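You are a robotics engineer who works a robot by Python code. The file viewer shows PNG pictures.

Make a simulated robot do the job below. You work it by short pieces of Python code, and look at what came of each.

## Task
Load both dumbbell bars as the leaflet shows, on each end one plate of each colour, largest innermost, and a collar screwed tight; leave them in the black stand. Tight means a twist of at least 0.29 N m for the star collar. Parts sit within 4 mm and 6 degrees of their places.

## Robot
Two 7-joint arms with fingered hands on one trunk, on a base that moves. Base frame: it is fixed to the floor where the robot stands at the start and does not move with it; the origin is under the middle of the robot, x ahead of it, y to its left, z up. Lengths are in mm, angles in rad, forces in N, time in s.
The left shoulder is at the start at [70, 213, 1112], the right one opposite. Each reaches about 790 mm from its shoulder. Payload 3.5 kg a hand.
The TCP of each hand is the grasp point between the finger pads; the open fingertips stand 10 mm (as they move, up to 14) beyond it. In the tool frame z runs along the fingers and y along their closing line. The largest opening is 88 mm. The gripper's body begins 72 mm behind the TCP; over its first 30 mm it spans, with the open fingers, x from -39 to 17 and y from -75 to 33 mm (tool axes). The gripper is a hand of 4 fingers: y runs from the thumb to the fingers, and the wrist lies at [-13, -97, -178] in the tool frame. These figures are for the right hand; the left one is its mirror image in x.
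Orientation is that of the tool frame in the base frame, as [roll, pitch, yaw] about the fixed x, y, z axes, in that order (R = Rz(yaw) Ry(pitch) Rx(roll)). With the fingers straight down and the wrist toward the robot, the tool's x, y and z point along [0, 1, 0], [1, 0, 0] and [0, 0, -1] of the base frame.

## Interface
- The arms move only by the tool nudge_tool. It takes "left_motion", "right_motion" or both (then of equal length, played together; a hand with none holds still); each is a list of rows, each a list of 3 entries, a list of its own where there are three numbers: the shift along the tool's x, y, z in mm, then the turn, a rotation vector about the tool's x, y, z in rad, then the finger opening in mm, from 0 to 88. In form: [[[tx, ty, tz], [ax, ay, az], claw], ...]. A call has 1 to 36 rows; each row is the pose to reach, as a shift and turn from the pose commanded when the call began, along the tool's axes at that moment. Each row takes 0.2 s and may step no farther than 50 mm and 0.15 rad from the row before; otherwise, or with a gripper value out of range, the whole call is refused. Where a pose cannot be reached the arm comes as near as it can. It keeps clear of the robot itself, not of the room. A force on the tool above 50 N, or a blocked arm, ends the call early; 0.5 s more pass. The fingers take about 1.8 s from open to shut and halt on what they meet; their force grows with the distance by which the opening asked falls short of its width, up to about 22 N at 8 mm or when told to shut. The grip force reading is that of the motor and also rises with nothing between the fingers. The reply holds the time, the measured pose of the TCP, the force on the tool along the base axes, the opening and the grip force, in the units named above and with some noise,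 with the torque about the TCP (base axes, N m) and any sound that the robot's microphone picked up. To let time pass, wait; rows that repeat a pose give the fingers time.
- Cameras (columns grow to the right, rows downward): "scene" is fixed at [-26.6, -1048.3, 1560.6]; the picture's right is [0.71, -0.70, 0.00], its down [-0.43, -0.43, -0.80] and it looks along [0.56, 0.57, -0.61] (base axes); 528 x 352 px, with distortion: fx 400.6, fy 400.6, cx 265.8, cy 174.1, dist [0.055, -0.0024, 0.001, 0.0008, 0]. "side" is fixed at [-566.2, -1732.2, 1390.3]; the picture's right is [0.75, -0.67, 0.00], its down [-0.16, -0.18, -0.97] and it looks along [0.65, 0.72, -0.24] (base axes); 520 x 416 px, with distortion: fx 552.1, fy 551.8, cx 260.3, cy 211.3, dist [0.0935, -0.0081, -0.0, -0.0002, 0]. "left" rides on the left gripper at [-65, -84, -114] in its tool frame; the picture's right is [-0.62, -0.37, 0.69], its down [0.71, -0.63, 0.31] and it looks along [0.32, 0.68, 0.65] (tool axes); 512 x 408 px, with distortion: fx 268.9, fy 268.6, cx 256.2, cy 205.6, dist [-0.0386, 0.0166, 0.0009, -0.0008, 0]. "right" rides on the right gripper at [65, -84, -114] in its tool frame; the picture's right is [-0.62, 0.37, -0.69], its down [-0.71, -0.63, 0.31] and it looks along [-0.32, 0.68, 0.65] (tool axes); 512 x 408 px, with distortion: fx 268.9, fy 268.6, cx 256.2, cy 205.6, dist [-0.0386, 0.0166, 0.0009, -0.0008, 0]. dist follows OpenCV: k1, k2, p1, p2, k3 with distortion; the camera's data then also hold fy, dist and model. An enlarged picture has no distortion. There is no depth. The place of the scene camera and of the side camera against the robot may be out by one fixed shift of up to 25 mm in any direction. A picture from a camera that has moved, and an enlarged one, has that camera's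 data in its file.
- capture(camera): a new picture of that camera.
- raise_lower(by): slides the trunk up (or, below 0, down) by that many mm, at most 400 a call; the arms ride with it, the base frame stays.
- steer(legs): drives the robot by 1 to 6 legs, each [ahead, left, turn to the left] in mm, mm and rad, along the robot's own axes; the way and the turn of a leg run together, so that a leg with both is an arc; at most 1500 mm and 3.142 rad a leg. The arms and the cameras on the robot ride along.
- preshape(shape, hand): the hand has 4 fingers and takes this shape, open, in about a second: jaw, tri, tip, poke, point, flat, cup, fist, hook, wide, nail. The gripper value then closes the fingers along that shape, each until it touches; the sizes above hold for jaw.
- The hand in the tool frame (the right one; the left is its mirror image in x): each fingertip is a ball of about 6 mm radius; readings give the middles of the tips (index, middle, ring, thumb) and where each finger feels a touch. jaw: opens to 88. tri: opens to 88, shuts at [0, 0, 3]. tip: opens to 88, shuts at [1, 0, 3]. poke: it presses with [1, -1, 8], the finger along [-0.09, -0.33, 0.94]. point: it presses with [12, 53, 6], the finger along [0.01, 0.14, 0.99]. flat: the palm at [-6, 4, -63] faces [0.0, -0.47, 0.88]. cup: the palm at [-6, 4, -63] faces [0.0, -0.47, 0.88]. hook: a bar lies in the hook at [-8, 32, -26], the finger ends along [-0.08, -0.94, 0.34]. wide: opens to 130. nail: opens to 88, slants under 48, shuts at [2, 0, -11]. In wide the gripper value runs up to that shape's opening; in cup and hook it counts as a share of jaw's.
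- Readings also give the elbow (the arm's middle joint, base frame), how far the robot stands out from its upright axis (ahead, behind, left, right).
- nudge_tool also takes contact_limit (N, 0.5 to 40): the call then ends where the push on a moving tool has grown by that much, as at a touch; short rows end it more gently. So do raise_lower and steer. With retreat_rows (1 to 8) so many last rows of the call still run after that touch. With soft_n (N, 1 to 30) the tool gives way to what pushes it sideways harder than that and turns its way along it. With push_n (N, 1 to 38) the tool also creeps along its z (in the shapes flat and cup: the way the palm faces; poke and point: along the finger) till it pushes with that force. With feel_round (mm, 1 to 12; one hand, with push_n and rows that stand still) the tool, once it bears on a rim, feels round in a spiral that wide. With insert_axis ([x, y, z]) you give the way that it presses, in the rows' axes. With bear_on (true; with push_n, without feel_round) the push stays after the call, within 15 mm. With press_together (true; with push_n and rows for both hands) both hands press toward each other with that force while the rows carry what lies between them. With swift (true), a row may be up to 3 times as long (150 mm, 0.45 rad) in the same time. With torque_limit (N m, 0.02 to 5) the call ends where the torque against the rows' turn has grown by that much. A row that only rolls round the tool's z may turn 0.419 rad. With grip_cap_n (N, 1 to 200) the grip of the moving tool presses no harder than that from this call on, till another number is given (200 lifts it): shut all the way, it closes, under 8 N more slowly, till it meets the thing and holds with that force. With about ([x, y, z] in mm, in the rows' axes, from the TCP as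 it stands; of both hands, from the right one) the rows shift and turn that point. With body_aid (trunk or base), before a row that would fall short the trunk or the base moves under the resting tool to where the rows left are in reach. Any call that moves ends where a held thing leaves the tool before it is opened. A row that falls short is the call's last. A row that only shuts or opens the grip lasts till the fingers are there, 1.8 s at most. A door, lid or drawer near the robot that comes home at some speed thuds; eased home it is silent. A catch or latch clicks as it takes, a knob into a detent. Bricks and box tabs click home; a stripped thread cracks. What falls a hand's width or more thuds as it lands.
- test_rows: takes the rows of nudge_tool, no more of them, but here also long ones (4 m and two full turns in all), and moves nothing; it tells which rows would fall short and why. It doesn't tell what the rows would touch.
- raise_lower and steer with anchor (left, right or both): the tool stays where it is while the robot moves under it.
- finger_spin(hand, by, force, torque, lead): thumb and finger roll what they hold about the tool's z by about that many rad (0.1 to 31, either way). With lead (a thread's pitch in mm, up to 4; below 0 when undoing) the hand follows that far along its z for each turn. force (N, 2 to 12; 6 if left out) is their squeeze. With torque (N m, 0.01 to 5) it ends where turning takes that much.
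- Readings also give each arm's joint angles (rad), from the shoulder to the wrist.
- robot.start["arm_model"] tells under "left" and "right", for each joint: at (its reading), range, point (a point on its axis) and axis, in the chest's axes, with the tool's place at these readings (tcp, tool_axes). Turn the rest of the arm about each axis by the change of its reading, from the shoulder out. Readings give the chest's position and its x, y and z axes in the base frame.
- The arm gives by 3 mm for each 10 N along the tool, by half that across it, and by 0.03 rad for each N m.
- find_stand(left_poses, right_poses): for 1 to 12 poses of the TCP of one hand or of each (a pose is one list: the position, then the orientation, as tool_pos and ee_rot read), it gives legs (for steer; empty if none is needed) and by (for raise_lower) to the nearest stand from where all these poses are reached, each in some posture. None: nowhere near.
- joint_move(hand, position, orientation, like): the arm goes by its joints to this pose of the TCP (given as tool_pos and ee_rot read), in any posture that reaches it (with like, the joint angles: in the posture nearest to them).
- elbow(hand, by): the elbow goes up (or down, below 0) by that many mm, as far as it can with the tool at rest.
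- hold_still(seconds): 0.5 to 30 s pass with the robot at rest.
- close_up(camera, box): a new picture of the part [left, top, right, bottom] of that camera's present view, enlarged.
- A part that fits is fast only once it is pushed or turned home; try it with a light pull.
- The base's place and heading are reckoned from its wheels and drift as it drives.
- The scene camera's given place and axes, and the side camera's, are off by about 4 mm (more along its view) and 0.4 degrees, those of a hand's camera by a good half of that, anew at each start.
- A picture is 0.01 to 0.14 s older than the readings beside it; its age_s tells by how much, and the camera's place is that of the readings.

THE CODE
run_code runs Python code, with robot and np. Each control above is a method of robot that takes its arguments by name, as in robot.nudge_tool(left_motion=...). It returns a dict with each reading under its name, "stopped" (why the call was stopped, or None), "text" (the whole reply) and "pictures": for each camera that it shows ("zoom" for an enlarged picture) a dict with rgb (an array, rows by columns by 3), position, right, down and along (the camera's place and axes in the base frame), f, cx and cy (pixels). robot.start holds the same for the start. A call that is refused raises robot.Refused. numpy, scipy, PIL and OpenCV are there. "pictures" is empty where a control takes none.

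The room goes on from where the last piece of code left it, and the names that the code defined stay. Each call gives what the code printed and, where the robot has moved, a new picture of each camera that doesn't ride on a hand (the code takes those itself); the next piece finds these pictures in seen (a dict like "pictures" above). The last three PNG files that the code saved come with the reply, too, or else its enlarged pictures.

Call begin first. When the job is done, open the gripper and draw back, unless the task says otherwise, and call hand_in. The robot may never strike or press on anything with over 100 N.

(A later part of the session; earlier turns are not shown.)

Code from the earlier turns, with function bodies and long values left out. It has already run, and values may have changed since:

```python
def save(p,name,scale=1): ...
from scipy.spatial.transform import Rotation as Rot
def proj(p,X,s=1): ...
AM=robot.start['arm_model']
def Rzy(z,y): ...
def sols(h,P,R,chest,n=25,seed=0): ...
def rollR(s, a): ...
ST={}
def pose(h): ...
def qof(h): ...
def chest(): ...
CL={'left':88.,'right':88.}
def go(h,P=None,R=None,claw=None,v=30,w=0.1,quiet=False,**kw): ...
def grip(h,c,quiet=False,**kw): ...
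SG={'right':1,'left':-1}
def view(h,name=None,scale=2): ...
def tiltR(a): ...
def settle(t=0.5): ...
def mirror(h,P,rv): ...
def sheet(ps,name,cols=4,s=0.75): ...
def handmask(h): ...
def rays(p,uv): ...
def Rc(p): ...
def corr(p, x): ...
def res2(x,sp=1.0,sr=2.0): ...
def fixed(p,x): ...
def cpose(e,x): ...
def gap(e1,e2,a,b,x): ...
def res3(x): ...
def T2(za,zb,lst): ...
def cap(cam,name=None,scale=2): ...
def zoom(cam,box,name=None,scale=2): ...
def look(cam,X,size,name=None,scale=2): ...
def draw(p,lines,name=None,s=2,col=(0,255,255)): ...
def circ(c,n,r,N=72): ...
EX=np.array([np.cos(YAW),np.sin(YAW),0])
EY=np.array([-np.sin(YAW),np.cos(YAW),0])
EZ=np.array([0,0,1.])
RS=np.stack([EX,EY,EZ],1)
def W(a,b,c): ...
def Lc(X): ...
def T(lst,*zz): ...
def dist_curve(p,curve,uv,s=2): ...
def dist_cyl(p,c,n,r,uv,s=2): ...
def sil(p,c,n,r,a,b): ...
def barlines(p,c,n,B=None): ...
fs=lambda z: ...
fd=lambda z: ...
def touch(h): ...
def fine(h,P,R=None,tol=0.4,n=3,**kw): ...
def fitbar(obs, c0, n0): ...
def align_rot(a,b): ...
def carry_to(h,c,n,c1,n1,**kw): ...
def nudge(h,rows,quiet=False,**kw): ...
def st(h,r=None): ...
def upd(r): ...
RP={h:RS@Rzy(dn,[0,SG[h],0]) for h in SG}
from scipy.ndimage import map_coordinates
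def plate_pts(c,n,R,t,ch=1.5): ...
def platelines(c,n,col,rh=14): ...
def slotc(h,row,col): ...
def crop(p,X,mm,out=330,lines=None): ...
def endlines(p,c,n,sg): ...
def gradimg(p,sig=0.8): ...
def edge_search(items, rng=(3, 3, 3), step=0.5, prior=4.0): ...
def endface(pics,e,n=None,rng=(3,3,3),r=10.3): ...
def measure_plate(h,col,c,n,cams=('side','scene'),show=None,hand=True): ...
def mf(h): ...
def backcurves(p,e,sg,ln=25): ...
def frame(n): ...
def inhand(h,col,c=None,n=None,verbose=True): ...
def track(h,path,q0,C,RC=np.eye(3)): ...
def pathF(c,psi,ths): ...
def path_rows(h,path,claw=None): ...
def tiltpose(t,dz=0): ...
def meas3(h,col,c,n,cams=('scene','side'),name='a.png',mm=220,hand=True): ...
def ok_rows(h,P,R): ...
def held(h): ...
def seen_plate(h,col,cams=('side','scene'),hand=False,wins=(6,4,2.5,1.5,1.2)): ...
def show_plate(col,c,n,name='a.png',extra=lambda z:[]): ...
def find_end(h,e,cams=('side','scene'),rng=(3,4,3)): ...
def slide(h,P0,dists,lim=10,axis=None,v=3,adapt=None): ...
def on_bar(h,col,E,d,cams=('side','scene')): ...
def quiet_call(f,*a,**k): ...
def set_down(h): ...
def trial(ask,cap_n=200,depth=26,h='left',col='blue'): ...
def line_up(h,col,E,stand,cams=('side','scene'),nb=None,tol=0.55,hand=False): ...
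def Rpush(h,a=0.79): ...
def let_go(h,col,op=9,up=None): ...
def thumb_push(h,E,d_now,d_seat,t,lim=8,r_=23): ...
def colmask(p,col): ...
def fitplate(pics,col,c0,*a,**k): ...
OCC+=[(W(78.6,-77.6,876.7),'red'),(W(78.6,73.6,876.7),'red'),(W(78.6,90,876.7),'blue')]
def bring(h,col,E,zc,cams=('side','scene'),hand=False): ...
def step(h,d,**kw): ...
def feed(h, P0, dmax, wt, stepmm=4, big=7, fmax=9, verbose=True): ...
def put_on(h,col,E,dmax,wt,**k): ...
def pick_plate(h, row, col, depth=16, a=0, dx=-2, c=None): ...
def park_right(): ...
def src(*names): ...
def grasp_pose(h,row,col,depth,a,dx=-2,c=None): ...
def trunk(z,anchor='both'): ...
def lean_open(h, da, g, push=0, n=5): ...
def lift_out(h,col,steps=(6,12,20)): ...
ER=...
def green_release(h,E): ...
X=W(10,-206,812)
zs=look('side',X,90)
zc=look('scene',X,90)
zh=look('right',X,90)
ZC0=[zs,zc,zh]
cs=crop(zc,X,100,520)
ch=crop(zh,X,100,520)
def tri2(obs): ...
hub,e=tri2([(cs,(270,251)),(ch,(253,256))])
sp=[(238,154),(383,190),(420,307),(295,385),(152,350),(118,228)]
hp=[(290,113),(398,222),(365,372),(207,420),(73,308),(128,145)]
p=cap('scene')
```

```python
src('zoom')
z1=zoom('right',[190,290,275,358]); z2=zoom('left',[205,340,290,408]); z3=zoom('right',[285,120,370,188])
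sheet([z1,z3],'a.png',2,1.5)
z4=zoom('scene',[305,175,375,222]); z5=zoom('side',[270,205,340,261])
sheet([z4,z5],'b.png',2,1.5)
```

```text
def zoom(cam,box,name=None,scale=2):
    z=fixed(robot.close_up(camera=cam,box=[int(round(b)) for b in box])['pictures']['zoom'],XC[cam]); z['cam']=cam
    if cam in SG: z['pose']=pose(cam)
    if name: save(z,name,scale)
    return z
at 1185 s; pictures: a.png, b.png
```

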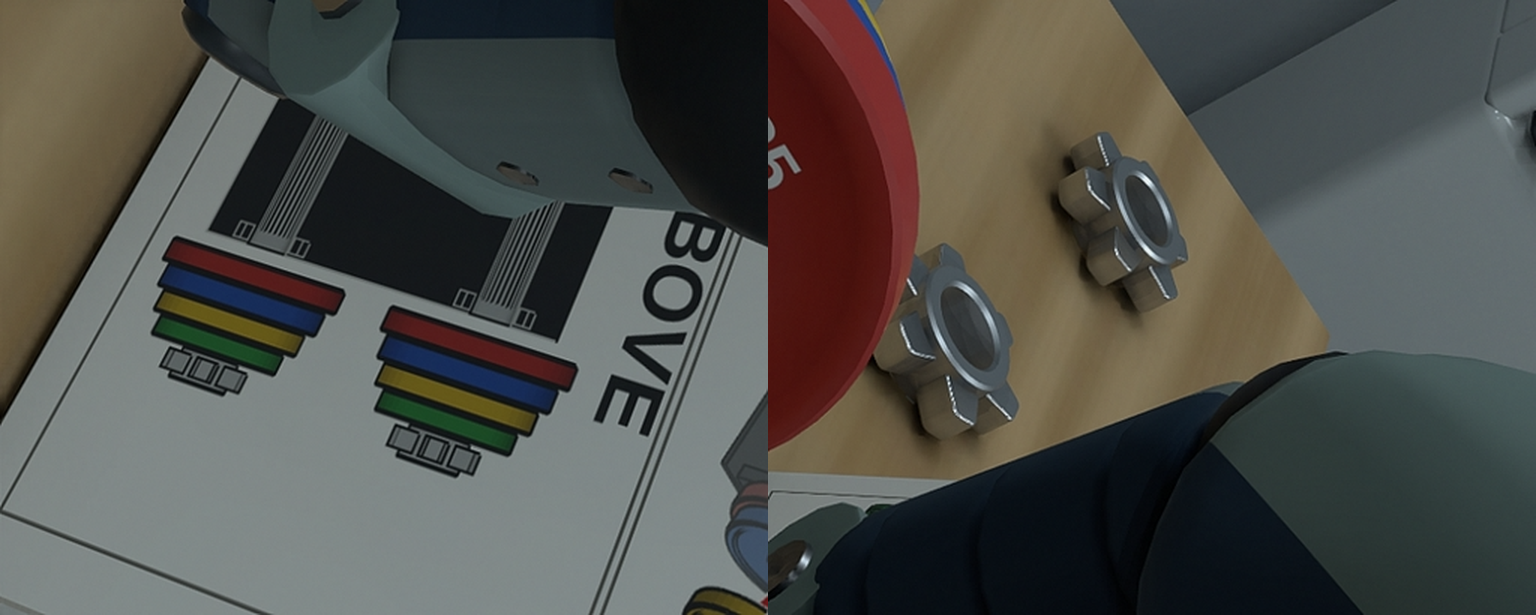

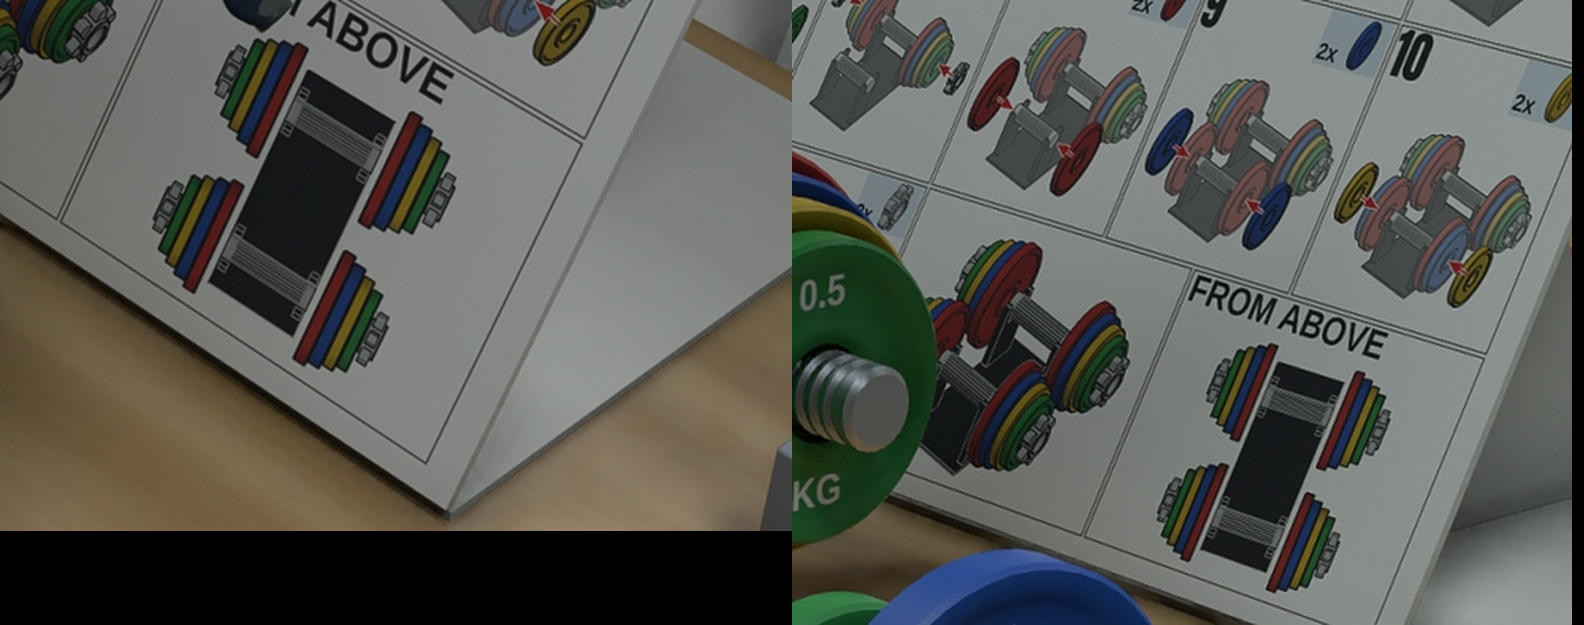

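```python
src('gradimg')
from scipy.optimize import least_squares
CS=dict(ri=14.2,ro=18.8,H=21.0,hl=13.0,rt=31.0,wt=3.8,wr=7.0)
def collar_curves(S=None,side=1):
    # curves on the face at +z*side; frame at the collar's middle, a lobe along +x
    S=CS if S is None else S; t=np.linspace(0,2*np.pi,49); out=[]
    for r in (S['ri'],S['ro']): out.append(np.c_[r*np.cos(t),r*np.sin(t),np.full(49,side*S['H']/2)])
    z=side*S['hl']/2
    for k in range(6):
        Q=Rot.from_rotvec([0,0,k*np.pi/3]).as_matrix(); s=np.linspace(0.25,0.85,5)[:,None]
        for sg in (1,-1): out.append((np.array([19,sg*S['wr'],z])*(1-s)+np.array([S['rt'],sg*S['wt'],z])*s)@Q.T)
        out.append(np.c_[np.full(3,S['rt']),np.linspace(-2,2,3),np.full(3,z)]@Q.T)
    return out
def collar_lines(c,Q,S=None,both=False):
    S=CS if S is None else S; t=np.linspace(0,2*np.pi,49); L=[]
    for side in ((1,-1) if both else (1,)):
        for r in (S['ri'],S['ro']): L.append(np.c_[r*np.cos(t),r*np.sin(t),np.full(49,side*S['H']/2)])
        z=side*S['hl']/2
        for k in range(6):
            L.append(np.array([[19,S['wr'],z],[S['rt'],S['wt'],z],[S['rt'],-S['wt'],z],[19,-S['wr'],z]])@Rot.from_rotvec([0,0,k*np.pi/3]).as_matrix().T)
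    return [c+l@Q.T for l in L]
def fitcollar(pics,c,Q,wins=(3,2,1.2,0.8),shape=(),prior=(4,4,4,0.1,0.1,0.2),mask=None,verbose=True):
    S0=dict(CS); x=np.zeros(6+len(shape)); G=[gradimg(p,max(0.7,0.2*p['f']/((c-p['position'])@p['along']))) for p in pics]
    def model(x):
        S=dict(S0); 
        for i,k in enumerate(shape): S[k]=S0[k]+x[6+i]
        Qx=Q@Rot.from_rotvec(x[3:6]).as_matrix(); return c+x[:3],Qx,S
    for w in wins:
        cc,Qx,S=model(x); obs=[]
        for p,(gx,gy) in zip(pics,G):
            side=1 if (p['position']-cc)@Qx[:,2]>0 else -1; cv=collar_curves(S,side); sc=p['f']/((cc-p['position'])@p['along'])
            U=[proj(p,cc+l@Qx.T) for l in cv]; TG=np.vstack([np.gradient(u,axis=0) for u in U]); uv=np.vstack(U); TG/=np.linalg.norm(TG,axis=1)[:,None]+1e-9; nr=np.c_[TG[:,1],-TG[:,0]]
            ts=np.linspace(-w,w,41)*sc; Qp=uv[:,None]+ts[None,:,None]*nr[:,None]
            E=np.sqrt(sum((map_coordinates(gx[...,k],[Qp[...,1],Qp[...,0]],order=1)*nr[:,:1]+map_coordinates(gy[...,k],[Qp[...,1],Qp[...,0]],order=1)*nr[:,1:])**2 for k in range(3)))
            j=(E*np.exp(-0.5*(ts/(w*sc))**2)).argmax(1); e=E[np.arange(len(j)),j]; good=(j>0)&(j<40)&(e>0.25*np.percentile(e,75))
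            if mask is not None: good&=mask(p,uv)
            obs.append((p,side,np.where(good)[0],Qp[np.arange(len(j)),j][good],nr[good],sc))
        def res(x):
            cc,Qx,S=model(x); r=[]
            for p,side,idx,q,nr,sc in obs: r.append(((proj(p,cc+np.vstack(collar_curves(S,side))[idx]@Qx.T)-q)*nr).sum(1)/sc)
            return np.concatenate(r+[x[:6]/np.array(prior)*0.3,x[6:]*0.1])
        o=least_squares(res,x,loss='cauchy',f_scale=0.3); x=o.x
    cc,Qx,S=model(x); fitcollar.S=S; fitcollar.q=(np.abs(o.fun)<0.3).sum()/(176.*len(pics))
    if verbose: print('   collar',Lc(cc).round(1),'axis',(RS.T@Qx[:,2]).round(3),'N',[len(o_[2]) for o_ in obs],'med %.2f q %.2f'%(np.median(np.abs(o.fun)),fitcollar.q),{k:round(S[k],1) for k in shape})
    return cc,Qx
c0=W(7.6,-210,812); Q0=RS@Rot.from_rotvec([0,0,-0.05]).as_matrix()
zh2=look('right',c0,90)
pics=[zc,zh,zh2]
c1,Q1=fitcollar(pics,c0,Q0,shape=('ri','ro','hl','rt','wt','wr'),prior=(4,4,4,0.01,0.01,0.2)); S1=fitcollar.S
sheet([crop(z,c1,90,520,collar_lines(c1,Q1,S1,True)) for z in pics],'a.png',3,1)
```

```text
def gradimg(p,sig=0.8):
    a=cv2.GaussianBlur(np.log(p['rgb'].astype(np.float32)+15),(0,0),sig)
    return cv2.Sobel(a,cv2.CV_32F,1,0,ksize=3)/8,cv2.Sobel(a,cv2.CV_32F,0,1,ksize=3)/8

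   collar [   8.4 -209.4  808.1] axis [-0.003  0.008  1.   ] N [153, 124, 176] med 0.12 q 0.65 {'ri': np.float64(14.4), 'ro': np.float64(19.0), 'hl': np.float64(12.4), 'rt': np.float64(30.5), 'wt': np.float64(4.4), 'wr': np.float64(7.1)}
at 1185 s; pictures: a.png
```

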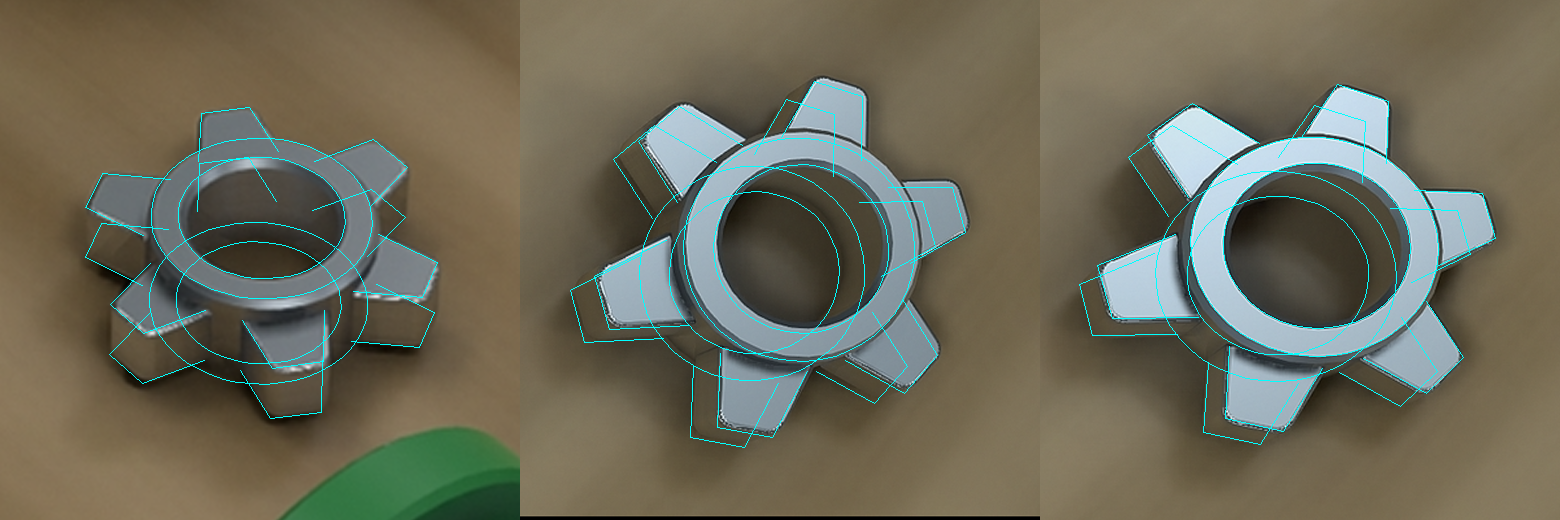

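```python
CS.update(ri=14.4,ro=19.0,H=19.6,hl=11.2,rt=30.7,wt=4.3,wr=7.1)
c1,Q1=fitcollar(pics,c1+EZ*0.7,Q1,prior=(4,4,4,0.005,0.005,0.2))
ph=np.arctan2(*(RS.T@Q1[:,0])[[1,0]]); print('phase',np.degrees(ph))
def Rdown(a): return RS@Rzy([0,0,-1],[np.cos(a),np.sin(a),0])
def shape(h,s):
    r=upd(robot.preshape(shape=s,hand=h)); CL[h]=88; settle(); return r
h='right'; R=Rdown(ph+np.pi/6); COL={h:(c1,Q1)}
shape(h,'tip'); print(ST[h+'_fingertips'])
print(ok_rows(h,c1+EZ*120,R))
go(h,[c1[0],c1[1],1000],R,claw=70,quiet=True); settle(); print(ST[h+'_fingertips'],qof(h),ST[h+'_elbow'])
print(ok_rows(h,c1+EZ*3,R))
for g in (56,42,70):
    grip(h,g,quiet=True); settle(); print(g,ST[h+'_finger_gap'],ST[h+'_fingertips'])
P=pose(h)[0]
sheet([crop(look('scene',P,200),P,200,500),crop(look('side',P,200),P,200,500),cap(h)],'a.png',3,1)
```

```text
collar [   8.4 -209.4  808.8] axis [-0.002  0.011  1.   ] N [148, 124, 176] med 0.12 q 0.64 {}
phase -2.959842548188254
[[1.1, 49.5, 1.0], [-6.9, -3.1, -40.9], [-20.7, -6.7, -46.1], [0.3, -50.0, 1.3]]
True
[[0.1, 41.3, 3.9], [-6.7, -3.5, -38.7], [-20.7, -6.7, -46.1], [-0.2, -41.5, 2.5]] [ 2.487  0.538 -0.021  2.454 -0.098  0.48  -0.93 ] [356.9, -721.6, 1446.9]
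True
56 55.5 [[0.2, 34.2, 3.3], [-7.3, -2.4, -38.9], [-20.8, -5.7, -45.9], [-0.1, -34.8, 2.5]]
42 41.6 [[0.2, 25.9, 2.5], [-7.1, -3.4, -39.0], [-20.9, -6.3, -45.6], [-0.2, -28.3, 2.6]]
70 70.1 [[-0.9, 40.8, 3.0], [-7.1, -3.4, -39.0], [-20.9, -6.3, -45.6], [0.4, -42.2, 2.8]]
at 1195 s; pictures: scene, side, a.png
```

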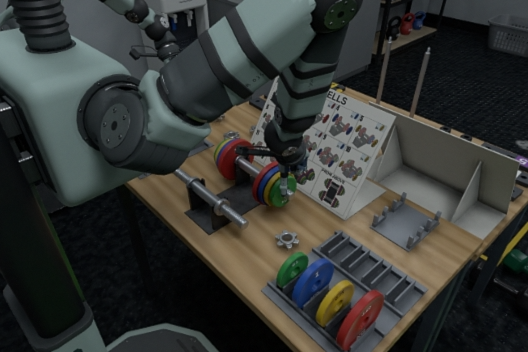

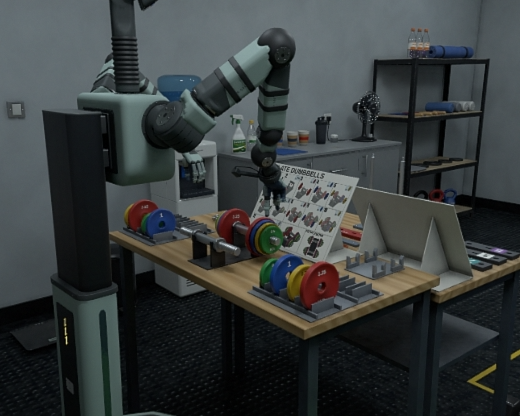

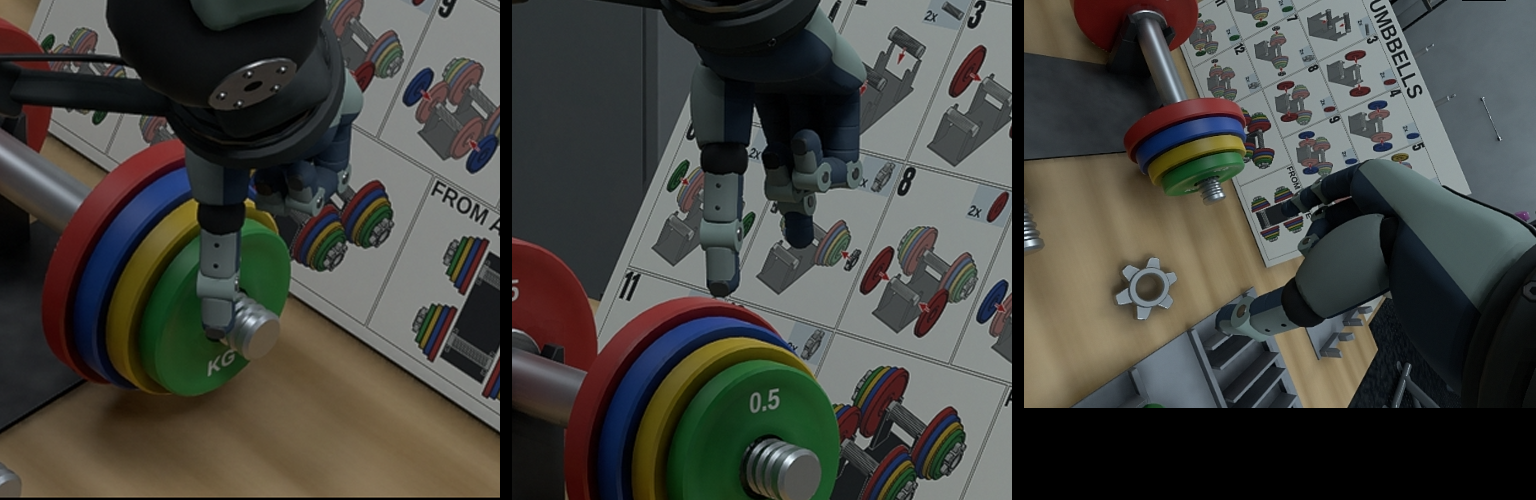

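```python
h='right'; PIN=np.array([0,-0.7,4.2])
go(h,c1+EZ*45,R,claw=66,v=15,contact_limit=5,quiet=True); settle(); st(h)
z=look(h,c1,100); c2,Q2=fitcollar([z],c1,Q1,prior=(4,4,1,0.01,0.01,0.2)); print((RS.T@(c2-c1)).round(1))
G=(c1+c2)/2; G[2]=809; G=G-R@PIN
r=go(h,G,R,v=6,contact_limit=4,quiet=True); settle(); fine(h,G,R,tol=0.8,n=2,contact_limit=4)
z2=look(h,c1,110); z3=look('scene',c1,110)
sheet([crop(z,c2,100,500,collar_lines(c2,Q2)),crop(z2,c2,100,500,collar_lines(c2,Q2)),crop(z3,c2,110,500)],'a.png',3,1); print(ST.get(h+'_touch'),qof(h))
```

```text
r P [ 503.7 -561.   853.2] loc [   9.  -210.   853.2] z [ 0.001 -0.003 -1.   ] y [ 0.891  0.453 -0.001] F [-0.4 -0.4 -0.2] T [-0.02  0.    0.  ] gap 66.4 g 0.0 
   collar [   8.  -211.6  809.6] axis [-0. -0.  1.] N [156] med 0.06 q 0.84 {}
[-0.3 -2.2  0.8]
r P [ 503.1 -560.8  812.9] loc [   8.4 -209.8  812.9] z [ 0.003  0.002 -1.   ] y [0.892 0.452 0.004] F [ 0.1 -0.2 -0.2] T [-0.04  0.02  0.01] gap 66.4 g 0.0 
None [ 1.669  0.56   0.136  2.012 -0.461  0.67  -1.253]
at 1207 s; pictures: scene, side, a.png
```

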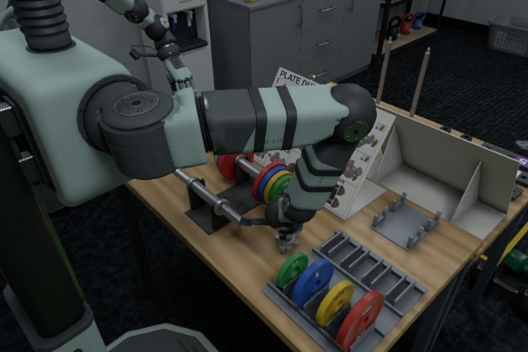

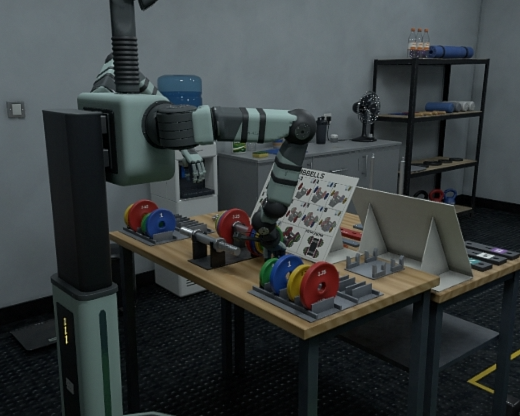

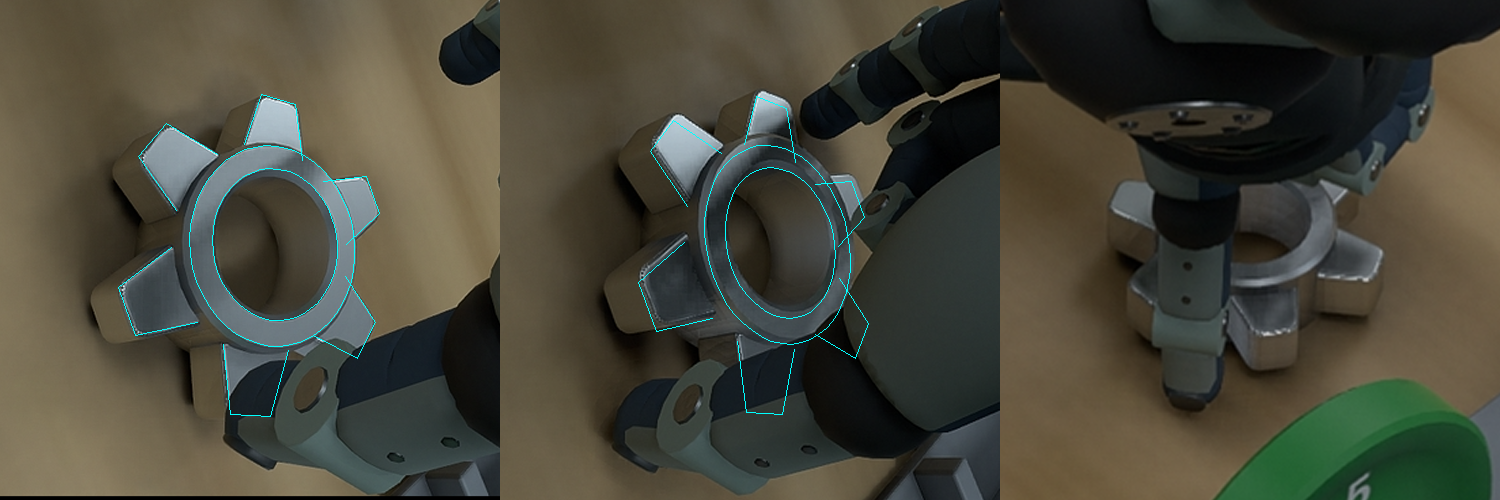

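```python
h='right'
grip(h,0,quiet=True); r=settle(2.0); st(h); print(ST[h+'_fingertips'],ST.get(h+'_touch'))
HC={}
def handmask(h):
    # leave out the picture points that the thumb covers: seen as near the line of the thumb
    def m(p,uv):
        if p.get('cam')!=h: return np.ones(len(uv),bool)
        P,R=p['pose']; th=np.array(ST[h+'_fingertips'][3]); ok=np.ones(len(uv),bool)
        for q,rad in [(th,7.5),(th+[0,-3,-10],9),(th+[0,-6,-20],10.5),(th+[0,-7,-32],10.5),(th+[0,-7,-45],12),(th+[0,-5,-58],17),(th+[0,-3,-72],20)]:
            Xw=P+R@q; u=proj(p,Xw)[0]; ok&=np.linalg.norm(uv-u,axis=1)>rad*p['f']/((Xw-p['position'])@p['along'])
        return ok
    return m
def collar_in_hand(h,c=None,Q=None,wins=(3,2,1.2,0.8),verbose=True):
    P,R=pose(h)
    if c is None: c,Q=P+R@HC[h][0],R@HC[h][1]
    z=look(h,c,100); c,Q=fitcollar([z],c,Q,wins=wins,mask=handmask(h),verbose=False); HC[h]=(R.T@(c-P),R.T@Q); collar_in_hand.pic=crop(z,c,100,500,collar_lines(c,Q))
    if verbose: print('   collar in hand',HC[h][0].round(1),'axis',HC[h][1][:,2].round(3),'lobe',np.degrees(np.arctan2(HC[h][1][1,0],HC[h][1][0,0])).round(1),'q %.2f'%fitcollar.q,'loc',Lc(c).round(1),(RS.T@Q[:,2]).round(3))
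    return c,Q
c,Q=collar_in_hand(h,c2,Q2); p1=collar_in_hand.pic
go(h,pose(h)[0]+EZ*25,v=5,quiet=True); settle(1); st(h); print(ST[h+'_fingertips'],ST.get(h+'_touch'),mf(h))
c,Q=collar_in_hand(h)
sheet([p1,collar_in_hand.pic,crop(look('scene',c,110),c,110,500,collar_lines(c,Q))],'a.png',3,1)
```

```text
r P [ 503.1 -560.9  812.7] loc [   8.4 -209.9  812.7] z [ 0.005  0.003 -1.   ] y [0.891 0.453 0.006] F [-0.4 -0.8 -0.4] T [ 0.   -0.01 -0.01] gap 33.4 g 10.2 
[[0.0, 20.0, 2.4], [-7.2, -1.7, -48.7], [-21.2, -4.1, -55.5], [0.1, -27.4, 2.0]] [[0.1, 16.7, 2.4], None, None, [-0.3, -22.7, 2.5]]
   collar in hand [-1.1 -1.4  1.7] axis [ 0.005  0.007 -1.   ] lobe 120.4 q 0.55 loc [   7.7 -211.5  811. ] [-0.001  0.005  1.   ]
r P [ 501.1 -561.1  837.3] loc [   6.4 -210.2  837.3] z [ 0.003  0.002 -1.   ] y [0.891 0.453 0.004] F [-0.3  0.2 -1.1] T [-0.02  0.01 -0.02] gap 29.2 g 21.6 
[[-0.6, 20.6, 2.9], [-7.2, -1.7, -48.7], [-21.2, -4.1, -55.5], [0.1, -25.9, 2.8]] [[-1.7, 16.6, 2.8], None, None, [-0.3, -22.5, 3.2]] [ 0.159  0.027 -1.43 ]
   collar in hand [-1.4 -0.2  3.4] axis [ 0.015  0.004 -1.   ] lobe 120.6 q 0.57 loc [   6.8 -211.5  833.9] [-0.007  0.014  1.   ]
at 1214 s; pictures: scene, side, a.png
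```

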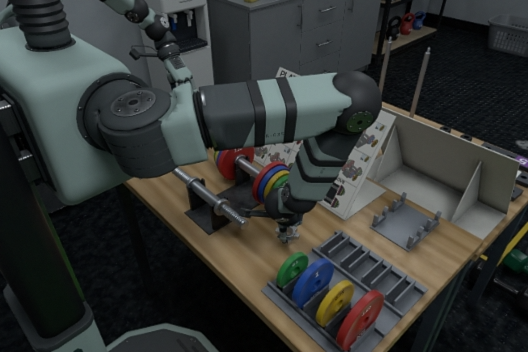

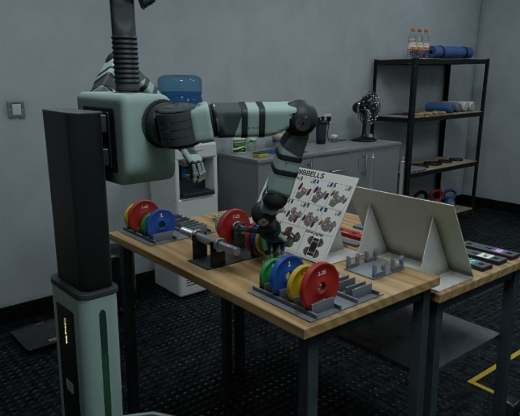

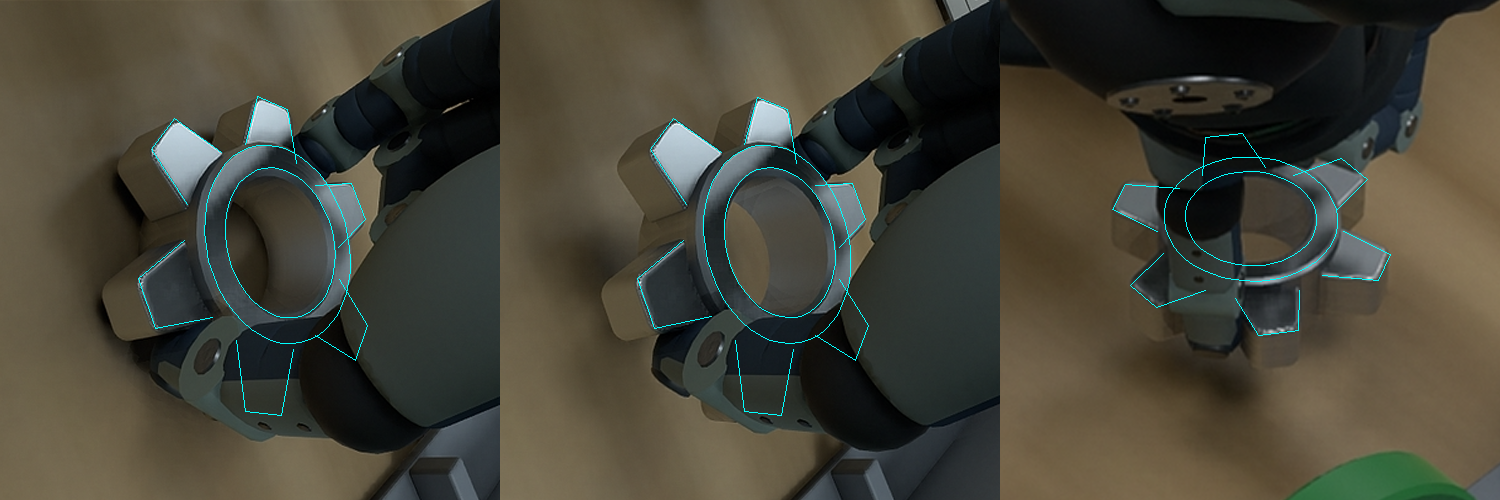

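```python
h='right'
def Rbar(h,a): return RS@rollR(SG[h],a)
go(h,W(15,-230,980),v=15,quiet=True); settle()
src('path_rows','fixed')
print(AM[h]['range'], qof(h), ST[h+'_elbow'])
C=chest()[0]
for dz in (0,80,160):
    print('trunk -',dz)
    for a in (-0.7,-0.4,0,0.4,0.8,1.2,1.6):
        s=sols(h,ER-EY*5,Rbar(h,a),C-EZ*dz,n=10)
        print('  ',a,[(round(float(x[0]),2),x[1].round(1).tolist(),Lc(x[2]).round(0).tolist()) for x in s[:2]])
print(ok_rows(h,W(60,-230,960),Rbar(h,0.8)))
save(cap(h),'a.png')
```

```text
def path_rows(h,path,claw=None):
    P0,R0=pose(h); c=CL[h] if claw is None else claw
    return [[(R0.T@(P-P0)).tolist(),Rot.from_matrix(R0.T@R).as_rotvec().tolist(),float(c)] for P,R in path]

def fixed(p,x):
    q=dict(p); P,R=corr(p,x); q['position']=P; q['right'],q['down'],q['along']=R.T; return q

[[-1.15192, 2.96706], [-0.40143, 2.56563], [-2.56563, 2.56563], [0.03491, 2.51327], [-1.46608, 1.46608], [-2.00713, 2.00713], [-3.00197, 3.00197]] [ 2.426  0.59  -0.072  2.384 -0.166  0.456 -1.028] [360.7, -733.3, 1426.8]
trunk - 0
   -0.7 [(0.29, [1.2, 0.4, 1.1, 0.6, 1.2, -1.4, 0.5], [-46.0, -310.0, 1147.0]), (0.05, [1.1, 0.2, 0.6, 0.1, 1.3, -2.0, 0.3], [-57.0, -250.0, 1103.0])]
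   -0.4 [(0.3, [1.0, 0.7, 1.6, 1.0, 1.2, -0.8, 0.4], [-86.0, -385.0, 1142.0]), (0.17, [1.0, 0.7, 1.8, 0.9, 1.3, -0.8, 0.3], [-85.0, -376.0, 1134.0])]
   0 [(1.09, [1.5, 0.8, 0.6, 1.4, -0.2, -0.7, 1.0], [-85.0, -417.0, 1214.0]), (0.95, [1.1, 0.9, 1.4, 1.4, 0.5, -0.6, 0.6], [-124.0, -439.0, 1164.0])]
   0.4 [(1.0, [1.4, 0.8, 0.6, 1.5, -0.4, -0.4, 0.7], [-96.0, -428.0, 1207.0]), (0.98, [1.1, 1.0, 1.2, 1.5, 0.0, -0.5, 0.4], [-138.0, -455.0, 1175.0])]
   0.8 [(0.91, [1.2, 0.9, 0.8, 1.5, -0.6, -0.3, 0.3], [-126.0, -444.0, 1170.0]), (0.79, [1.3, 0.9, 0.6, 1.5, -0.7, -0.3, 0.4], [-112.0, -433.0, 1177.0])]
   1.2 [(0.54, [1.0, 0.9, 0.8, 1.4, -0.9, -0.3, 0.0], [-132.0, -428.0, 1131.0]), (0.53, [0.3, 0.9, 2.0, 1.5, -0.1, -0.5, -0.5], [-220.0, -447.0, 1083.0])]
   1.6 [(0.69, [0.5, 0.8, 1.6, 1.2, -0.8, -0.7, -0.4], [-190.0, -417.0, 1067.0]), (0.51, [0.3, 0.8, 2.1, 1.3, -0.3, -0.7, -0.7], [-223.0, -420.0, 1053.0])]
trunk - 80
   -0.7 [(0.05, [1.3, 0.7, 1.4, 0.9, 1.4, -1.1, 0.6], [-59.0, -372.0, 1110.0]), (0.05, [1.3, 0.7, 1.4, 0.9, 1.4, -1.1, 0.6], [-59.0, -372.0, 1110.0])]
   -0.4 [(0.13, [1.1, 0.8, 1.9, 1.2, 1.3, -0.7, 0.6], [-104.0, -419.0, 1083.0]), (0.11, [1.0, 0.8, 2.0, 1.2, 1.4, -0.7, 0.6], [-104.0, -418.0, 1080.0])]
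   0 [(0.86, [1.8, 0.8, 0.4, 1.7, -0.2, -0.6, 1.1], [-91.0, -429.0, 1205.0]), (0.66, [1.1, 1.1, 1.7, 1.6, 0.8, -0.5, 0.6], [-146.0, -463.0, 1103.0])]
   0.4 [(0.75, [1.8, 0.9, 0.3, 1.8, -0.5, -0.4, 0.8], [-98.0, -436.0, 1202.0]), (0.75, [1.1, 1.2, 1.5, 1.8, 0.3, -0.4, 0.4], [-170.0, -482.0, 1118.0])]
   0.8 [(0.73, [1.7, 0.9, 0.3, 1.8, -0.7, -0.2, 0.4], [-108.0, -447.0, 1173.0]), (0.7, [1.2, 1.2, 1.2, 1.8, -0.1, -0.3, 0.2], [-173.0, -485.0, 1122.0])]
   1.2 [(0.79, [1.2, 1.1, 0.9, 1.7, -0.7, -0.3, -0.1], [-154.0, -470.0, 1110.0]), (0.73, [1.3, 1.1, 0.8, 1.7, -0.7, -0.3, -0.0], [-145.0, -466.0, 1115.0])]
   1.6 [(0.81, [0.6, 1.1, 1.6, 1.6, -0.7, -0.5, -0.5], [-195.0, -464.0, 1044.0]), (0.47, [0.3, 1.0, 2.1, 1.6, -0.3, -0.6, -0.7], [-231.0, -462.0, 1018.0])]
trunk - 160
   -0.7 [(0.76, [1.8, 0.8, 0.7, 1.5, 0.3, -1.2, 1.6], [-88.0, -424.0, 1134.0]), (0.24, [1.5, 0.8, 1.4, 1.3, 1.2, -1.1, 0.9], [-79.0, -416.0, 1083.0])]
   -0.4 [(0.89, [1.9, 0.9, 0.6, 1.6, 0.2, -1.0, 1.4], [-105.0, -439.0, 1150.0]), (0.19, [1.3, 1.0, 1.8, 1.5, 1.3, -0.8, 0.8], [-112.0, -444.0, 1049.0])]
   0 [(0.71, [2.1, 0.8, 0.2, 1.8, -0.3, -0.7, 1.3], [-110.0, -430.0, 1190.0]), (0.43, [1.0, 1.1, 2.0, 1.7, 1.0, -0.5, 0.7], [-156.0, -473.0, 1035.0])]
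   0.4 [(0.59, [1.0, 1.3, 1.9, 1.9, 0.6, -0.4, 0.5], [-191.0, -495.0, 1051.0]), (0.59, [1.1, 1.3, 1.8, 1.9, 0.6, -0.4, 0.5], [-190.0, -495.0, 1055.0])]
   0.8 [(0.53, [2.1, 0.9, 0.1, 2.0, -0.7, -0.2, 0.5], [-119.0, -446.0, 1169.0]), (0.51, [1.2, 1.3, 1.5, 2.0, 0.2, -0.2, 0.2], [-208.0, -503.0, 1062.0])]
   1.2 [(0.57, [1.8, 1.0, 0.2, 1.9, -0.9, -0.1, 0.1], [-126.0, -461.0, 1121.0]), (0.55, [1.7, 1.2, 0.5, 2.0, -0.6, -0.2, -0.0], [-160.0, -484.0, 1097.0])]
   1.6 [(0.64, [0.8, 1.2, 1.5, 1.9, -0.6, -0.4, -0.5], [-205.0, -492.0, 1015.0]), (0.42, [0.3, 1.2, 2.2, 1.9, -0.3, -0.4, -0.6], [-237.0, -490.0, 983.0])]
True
at 1217 s; pictures: scene, side, a.png
```

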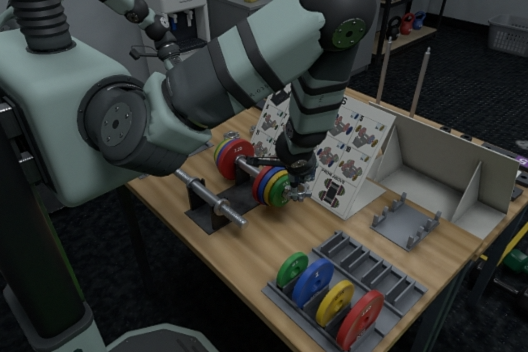

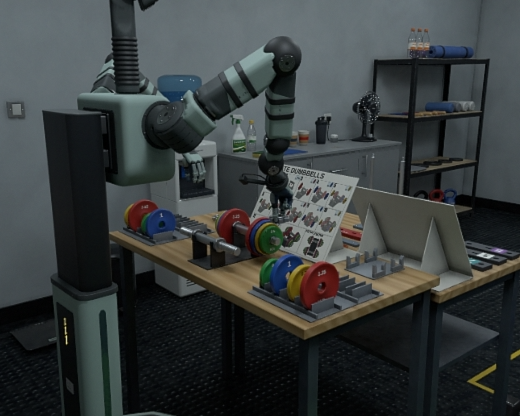

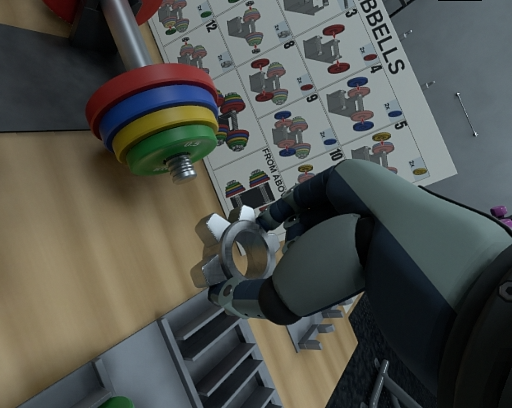

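```python
h='right'; R=Rbar(h,0.8)
go(h,W(70,-215,985),R,v=15,w=0.07,quiet=True); settle(); print(qof(h),Lc(ST[h+'_elbow']).round(0)); collar_in_hand(h)
tg=ER-EY*35-R@HC[h][0]
r=go(h,tg+EZ*30,R,v=10,contact_limit=5,quiet=True); settle()
r=go(h,tg,R,v=6,contact_limit=5,quiet=True); settle(); st(h); print(qof(h),Lc(ST[h+'_elbow']).round(0))
c,Q=collar_in_hand(h)
L=collar_lines(c,Q,both=True)+[circ(ER,EY,10.4)]
sheet([crop(look(cam,c,150),c+EY*15,140,500,L) for cam in ('side','scene',h)],'a.png',3,1)
```

```text
[ 1.843  1.114  0.302  1.817 -0.513 -0.386  0.354] [-160. -486. 1271.]
   collar in hand [-0.5 -0.8  1.4] axis [ 0.006  0.015 -1.   ] lobe 120.9 q 0.52 loc [  67.1 -213.8  985.7] [ 0.021 -1.    -0.006]
r P [ 574.6 -546.   877.9] loc [  79.1 -191.8  877.9] z [ 0.004  1.    -0.002] y [ 0.718 -0.004 -0.696] F [ 0.4 -0.5 -1.5] T [ 0.    0.02 -0.01] gap 28.1 g 22.0 
[ 1.299  0.866  0.538  1.443 -0.768 -0.33   0.431] [-114. -441. 1182.]
   collar in hand [ 0.4 -1.   3.7] axis [ 0.012  0.022 -1.   ] lobe 119.8 q 0.52 loc [  78.6 -188.   878.9] [ 0.02  -1.    -0.005]
at 1233 s; pictures: scene, side, a.png
```

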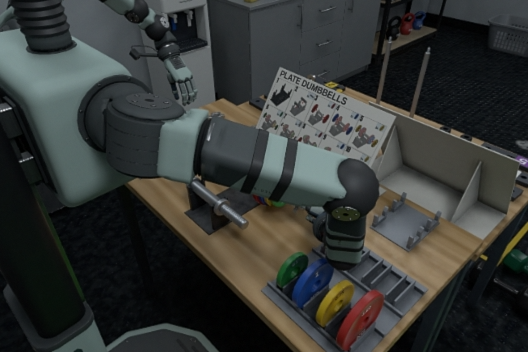

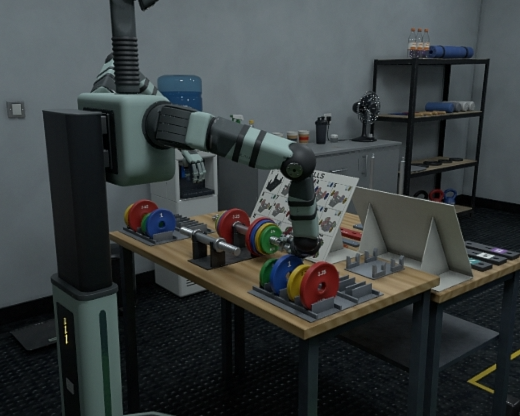

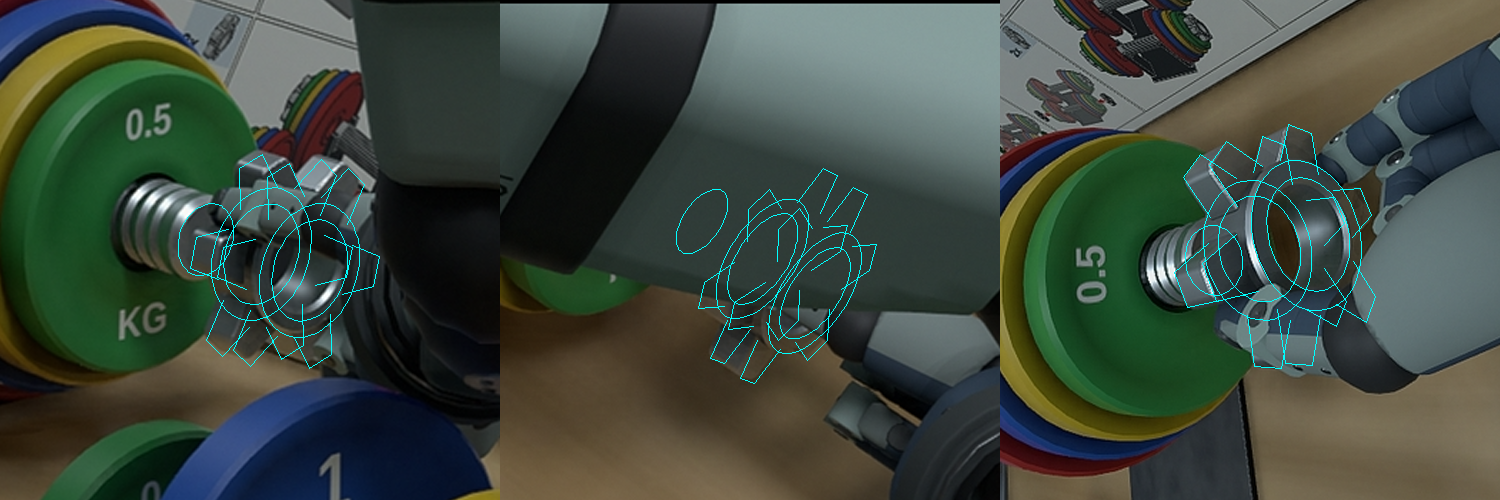

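```python
h='right'
def collar_seen(h,E,cams=('side',),plate=True):
    P,R=pose(h); c,Q=P+R@HC[h][0],R@HC[h][1]; g=E+SG[h]*EY*31.3-EZ*0.5
    zz=[look(cam,(c+g)/2,150) for cam in cams]+[look(h,(c+g)/2,150)]
    c,Q=fitcollar(zz,c,Q,mask=handmask(h),prior=(3,3,3,0.03,0.03,0.1)); HC[h]=(R.T@(c-P),R.T@Q)
    L=collar_lines(c,Q)
    if plate:
        g1,n1,_,_=fitplate(zz,'green',g,EY,verbose=False,wins=(4,2.5,1.5,1.2)); print('   plate',Lc(g1).round(1),(RS.T@n1).round(3),[len(o[1]) for o in fitplate.obs]); L+=platelines(g1,n1,'green'); collar_seen.g=g1
    collar_seen.pics=[crop(z,(c+g)/2,130,500,L) for z in zz]; print('   rel to end',(RS.T@(c-E)).round(1),'in hand',HC[h][0].round(1)); return c,Q
c,Q=collar_seen(h,ER)
go(h,pose(h)[0]+(ER-EY*17-c),v=4,contact_limit=4,quiet=True); settle()
c,Q=collar_seen(h,ER); sheet(collar_seen.pics,'a.png',2,1.3)
```

```text
collar [  77.1 -189.   881.7] axis [ 0.013 -0.998 -0.067] N [122, 84] med 0.20 q 0.39 {}
   plate [  80.  -120.8  875.4] [0.023 0.999 0.044] [138, 125]
   rel to end [ -1.6 -34.8   4.3] in hand [ 1.3 -4.1  2.8]
   collar [  79.6 -169.6  876.9] axis [ 0.029 -0.999 -0.023] N [126, 77] med 0.15 q 0.43 {}
   plate [  80.7 -119.9  875.6] [0.027 1.    0.005] [148, 140]
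   rel to end [  0.9 -15.4  -0.5] in hand [ 0.7 -3.2  2.9]
at 1235 s; pictures: scene, side, a.png
```

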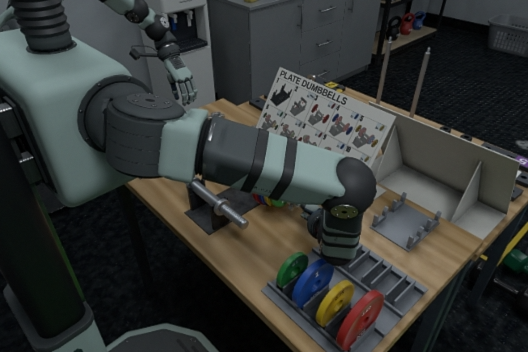

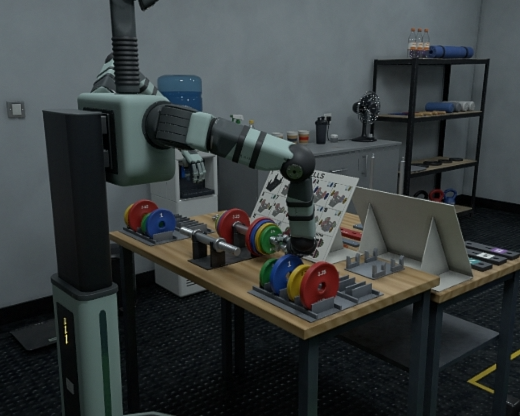

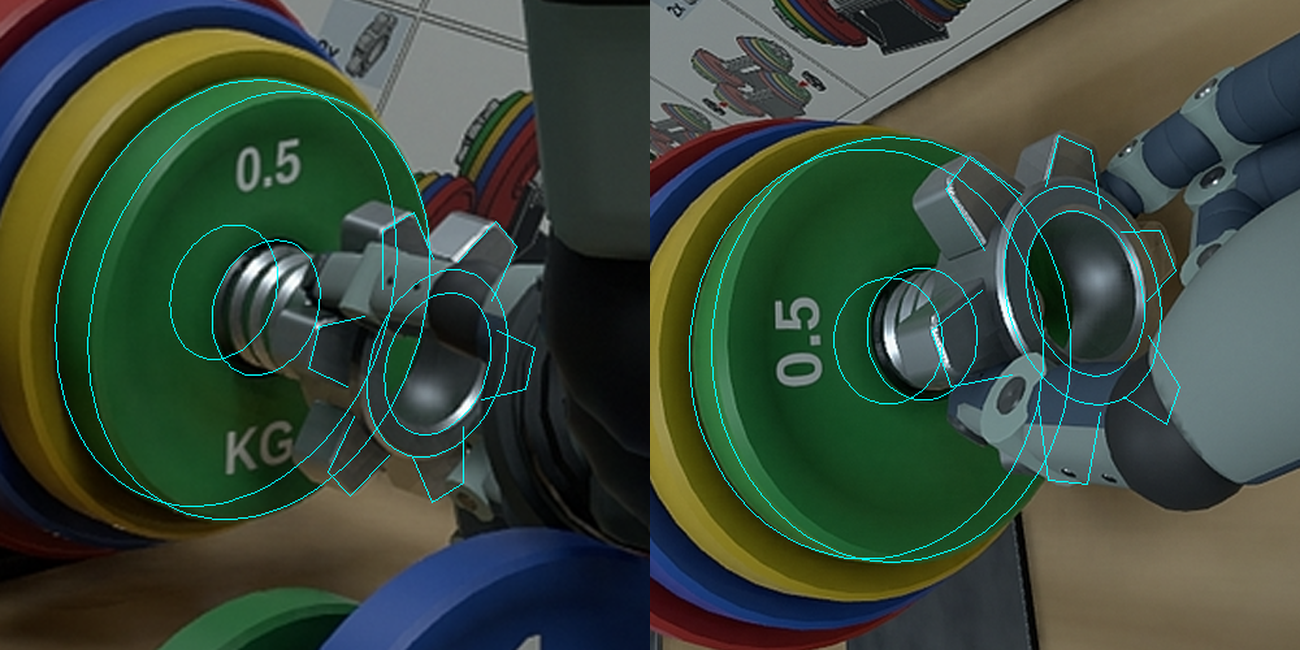

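```python
h='right'
def rd(h,E,tag=''):
    P,R=pose(h); e=RS.T@(P+R@PIN*[1,1,1]-E); T_=RS.T@np.array(ST[h+'_torque']) if h+'_torque' in ST else None
    print('  ',tag,'pin',e.round(1),'F',mf(h).round(1),'T',None if T_ is None else T_.round(2),'gap',ST[h+'_finger_gap'],'tips',ST[h+'_fingertips'][0],ST[h+'_fingertips'][3])
print([k for k in ST if k.startswith('right')])
rd(h,ER)
step(h,EX*1.3-EZ*0.8+EY*4,contact_limit=3); settle(); rd(h,ER)
for i in range(4):
    r=step(h,EY*3,contact_limit=3); settle(); rd(h,ER,str(r['stopped'])[:40]); 
    if r['stopped'] or mf(h)[1]<-2.5: break
c,Q=collar_seen(h,ER); sheet(collar_seen.pics,'a.png',2,1.3); print(r['text'][:600])
```

```text
['right_tool_pos', 'right_ee_rot', 'right_ft_force', 'right_wrist_torque', 'right_finger_gap', 'right_grasp_force', 'right_shape', 'right_fingertips', 'right_joint angles', 'right_elbow', "right joints allow a turn about the tool's z of", 'right_mean force', 'right hand out of reach, approached as far as the arm can', 'right_touch']
    pin [  2.2 -14.   -2.7] F [-0.1  0.2 -1.8] T None gap 28.1 tips [-0.6, 20.6, 2.9] [1.0, -24.5, 1.5]
    pin [ 3.1 -9.6 -5. ] F [-0.1  0.2 -1.4] T None gap 29.6 tips [3.1, 20.4, 3.9] [-2.9, -25.0, 2.2]
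   None pin [ 3.6 -6.6 -3.8] F [-0.5 -0.5 -1.9] T None gap 28.9 tips [2.2, 20.0, 4.4] [1.0, -25.9, 3.3]
   None pin [ 3.8 -6.1 -5.5] F [-0.7 -3.8 -1.7] T None gap 29.9 tips [1.5, 19.0, 2.8] [4.2, -25.6, 3.9]
   collar [  80.5 -164.2  876.7] axis [ 0.019 -0.999 -0.037] N [119, 56] med 0.18 q 0.36 {}
   plate [  79.7 -120.8  876. ] [0.016 1.    0.023] [149, 131]
   rel to end [  1.8 -10.   -0.7] in hand [ 2.1 -5.4  0.2]
time_s: 1237.8
left_tool_pos: [547.3, -93.7, 1018.5]
left_ee_rot: [-3.138, 0.0, -0.046]
left_ft_force: [0.4, -0.1, -0.5]
left_wrist_torque: [-0.01, 0.0, 0.02]
left_finger_gap: 31.4
left_grasp_force: 0.1
left_shape: jaw
left_fingertips: [[-5.3, 22.4, 2.6], [9.6, 22.6, 3.2], [23.0, 21.9, 1.0], [-0.5, -22.8, 3.1]]
left_joint angles: [2.424, 0.7, 0.021, 1.84, -0.072, -0.761, -1.969]
left_elbow: [360.9, 43.6, 1413.5]
right_tool_pos: [580.1, -519.0, 871.5]
right_ee_rot: [-1.572, -0.803, -0.049]
right_ft_force: [-2.5, -8.9, -0.1]
right_wrist_torque: [-0.04, 0.01, -0.05]
right_finger_gap: 28.9
right_g
at 1238 s; pictures: scene, side, a.png
```

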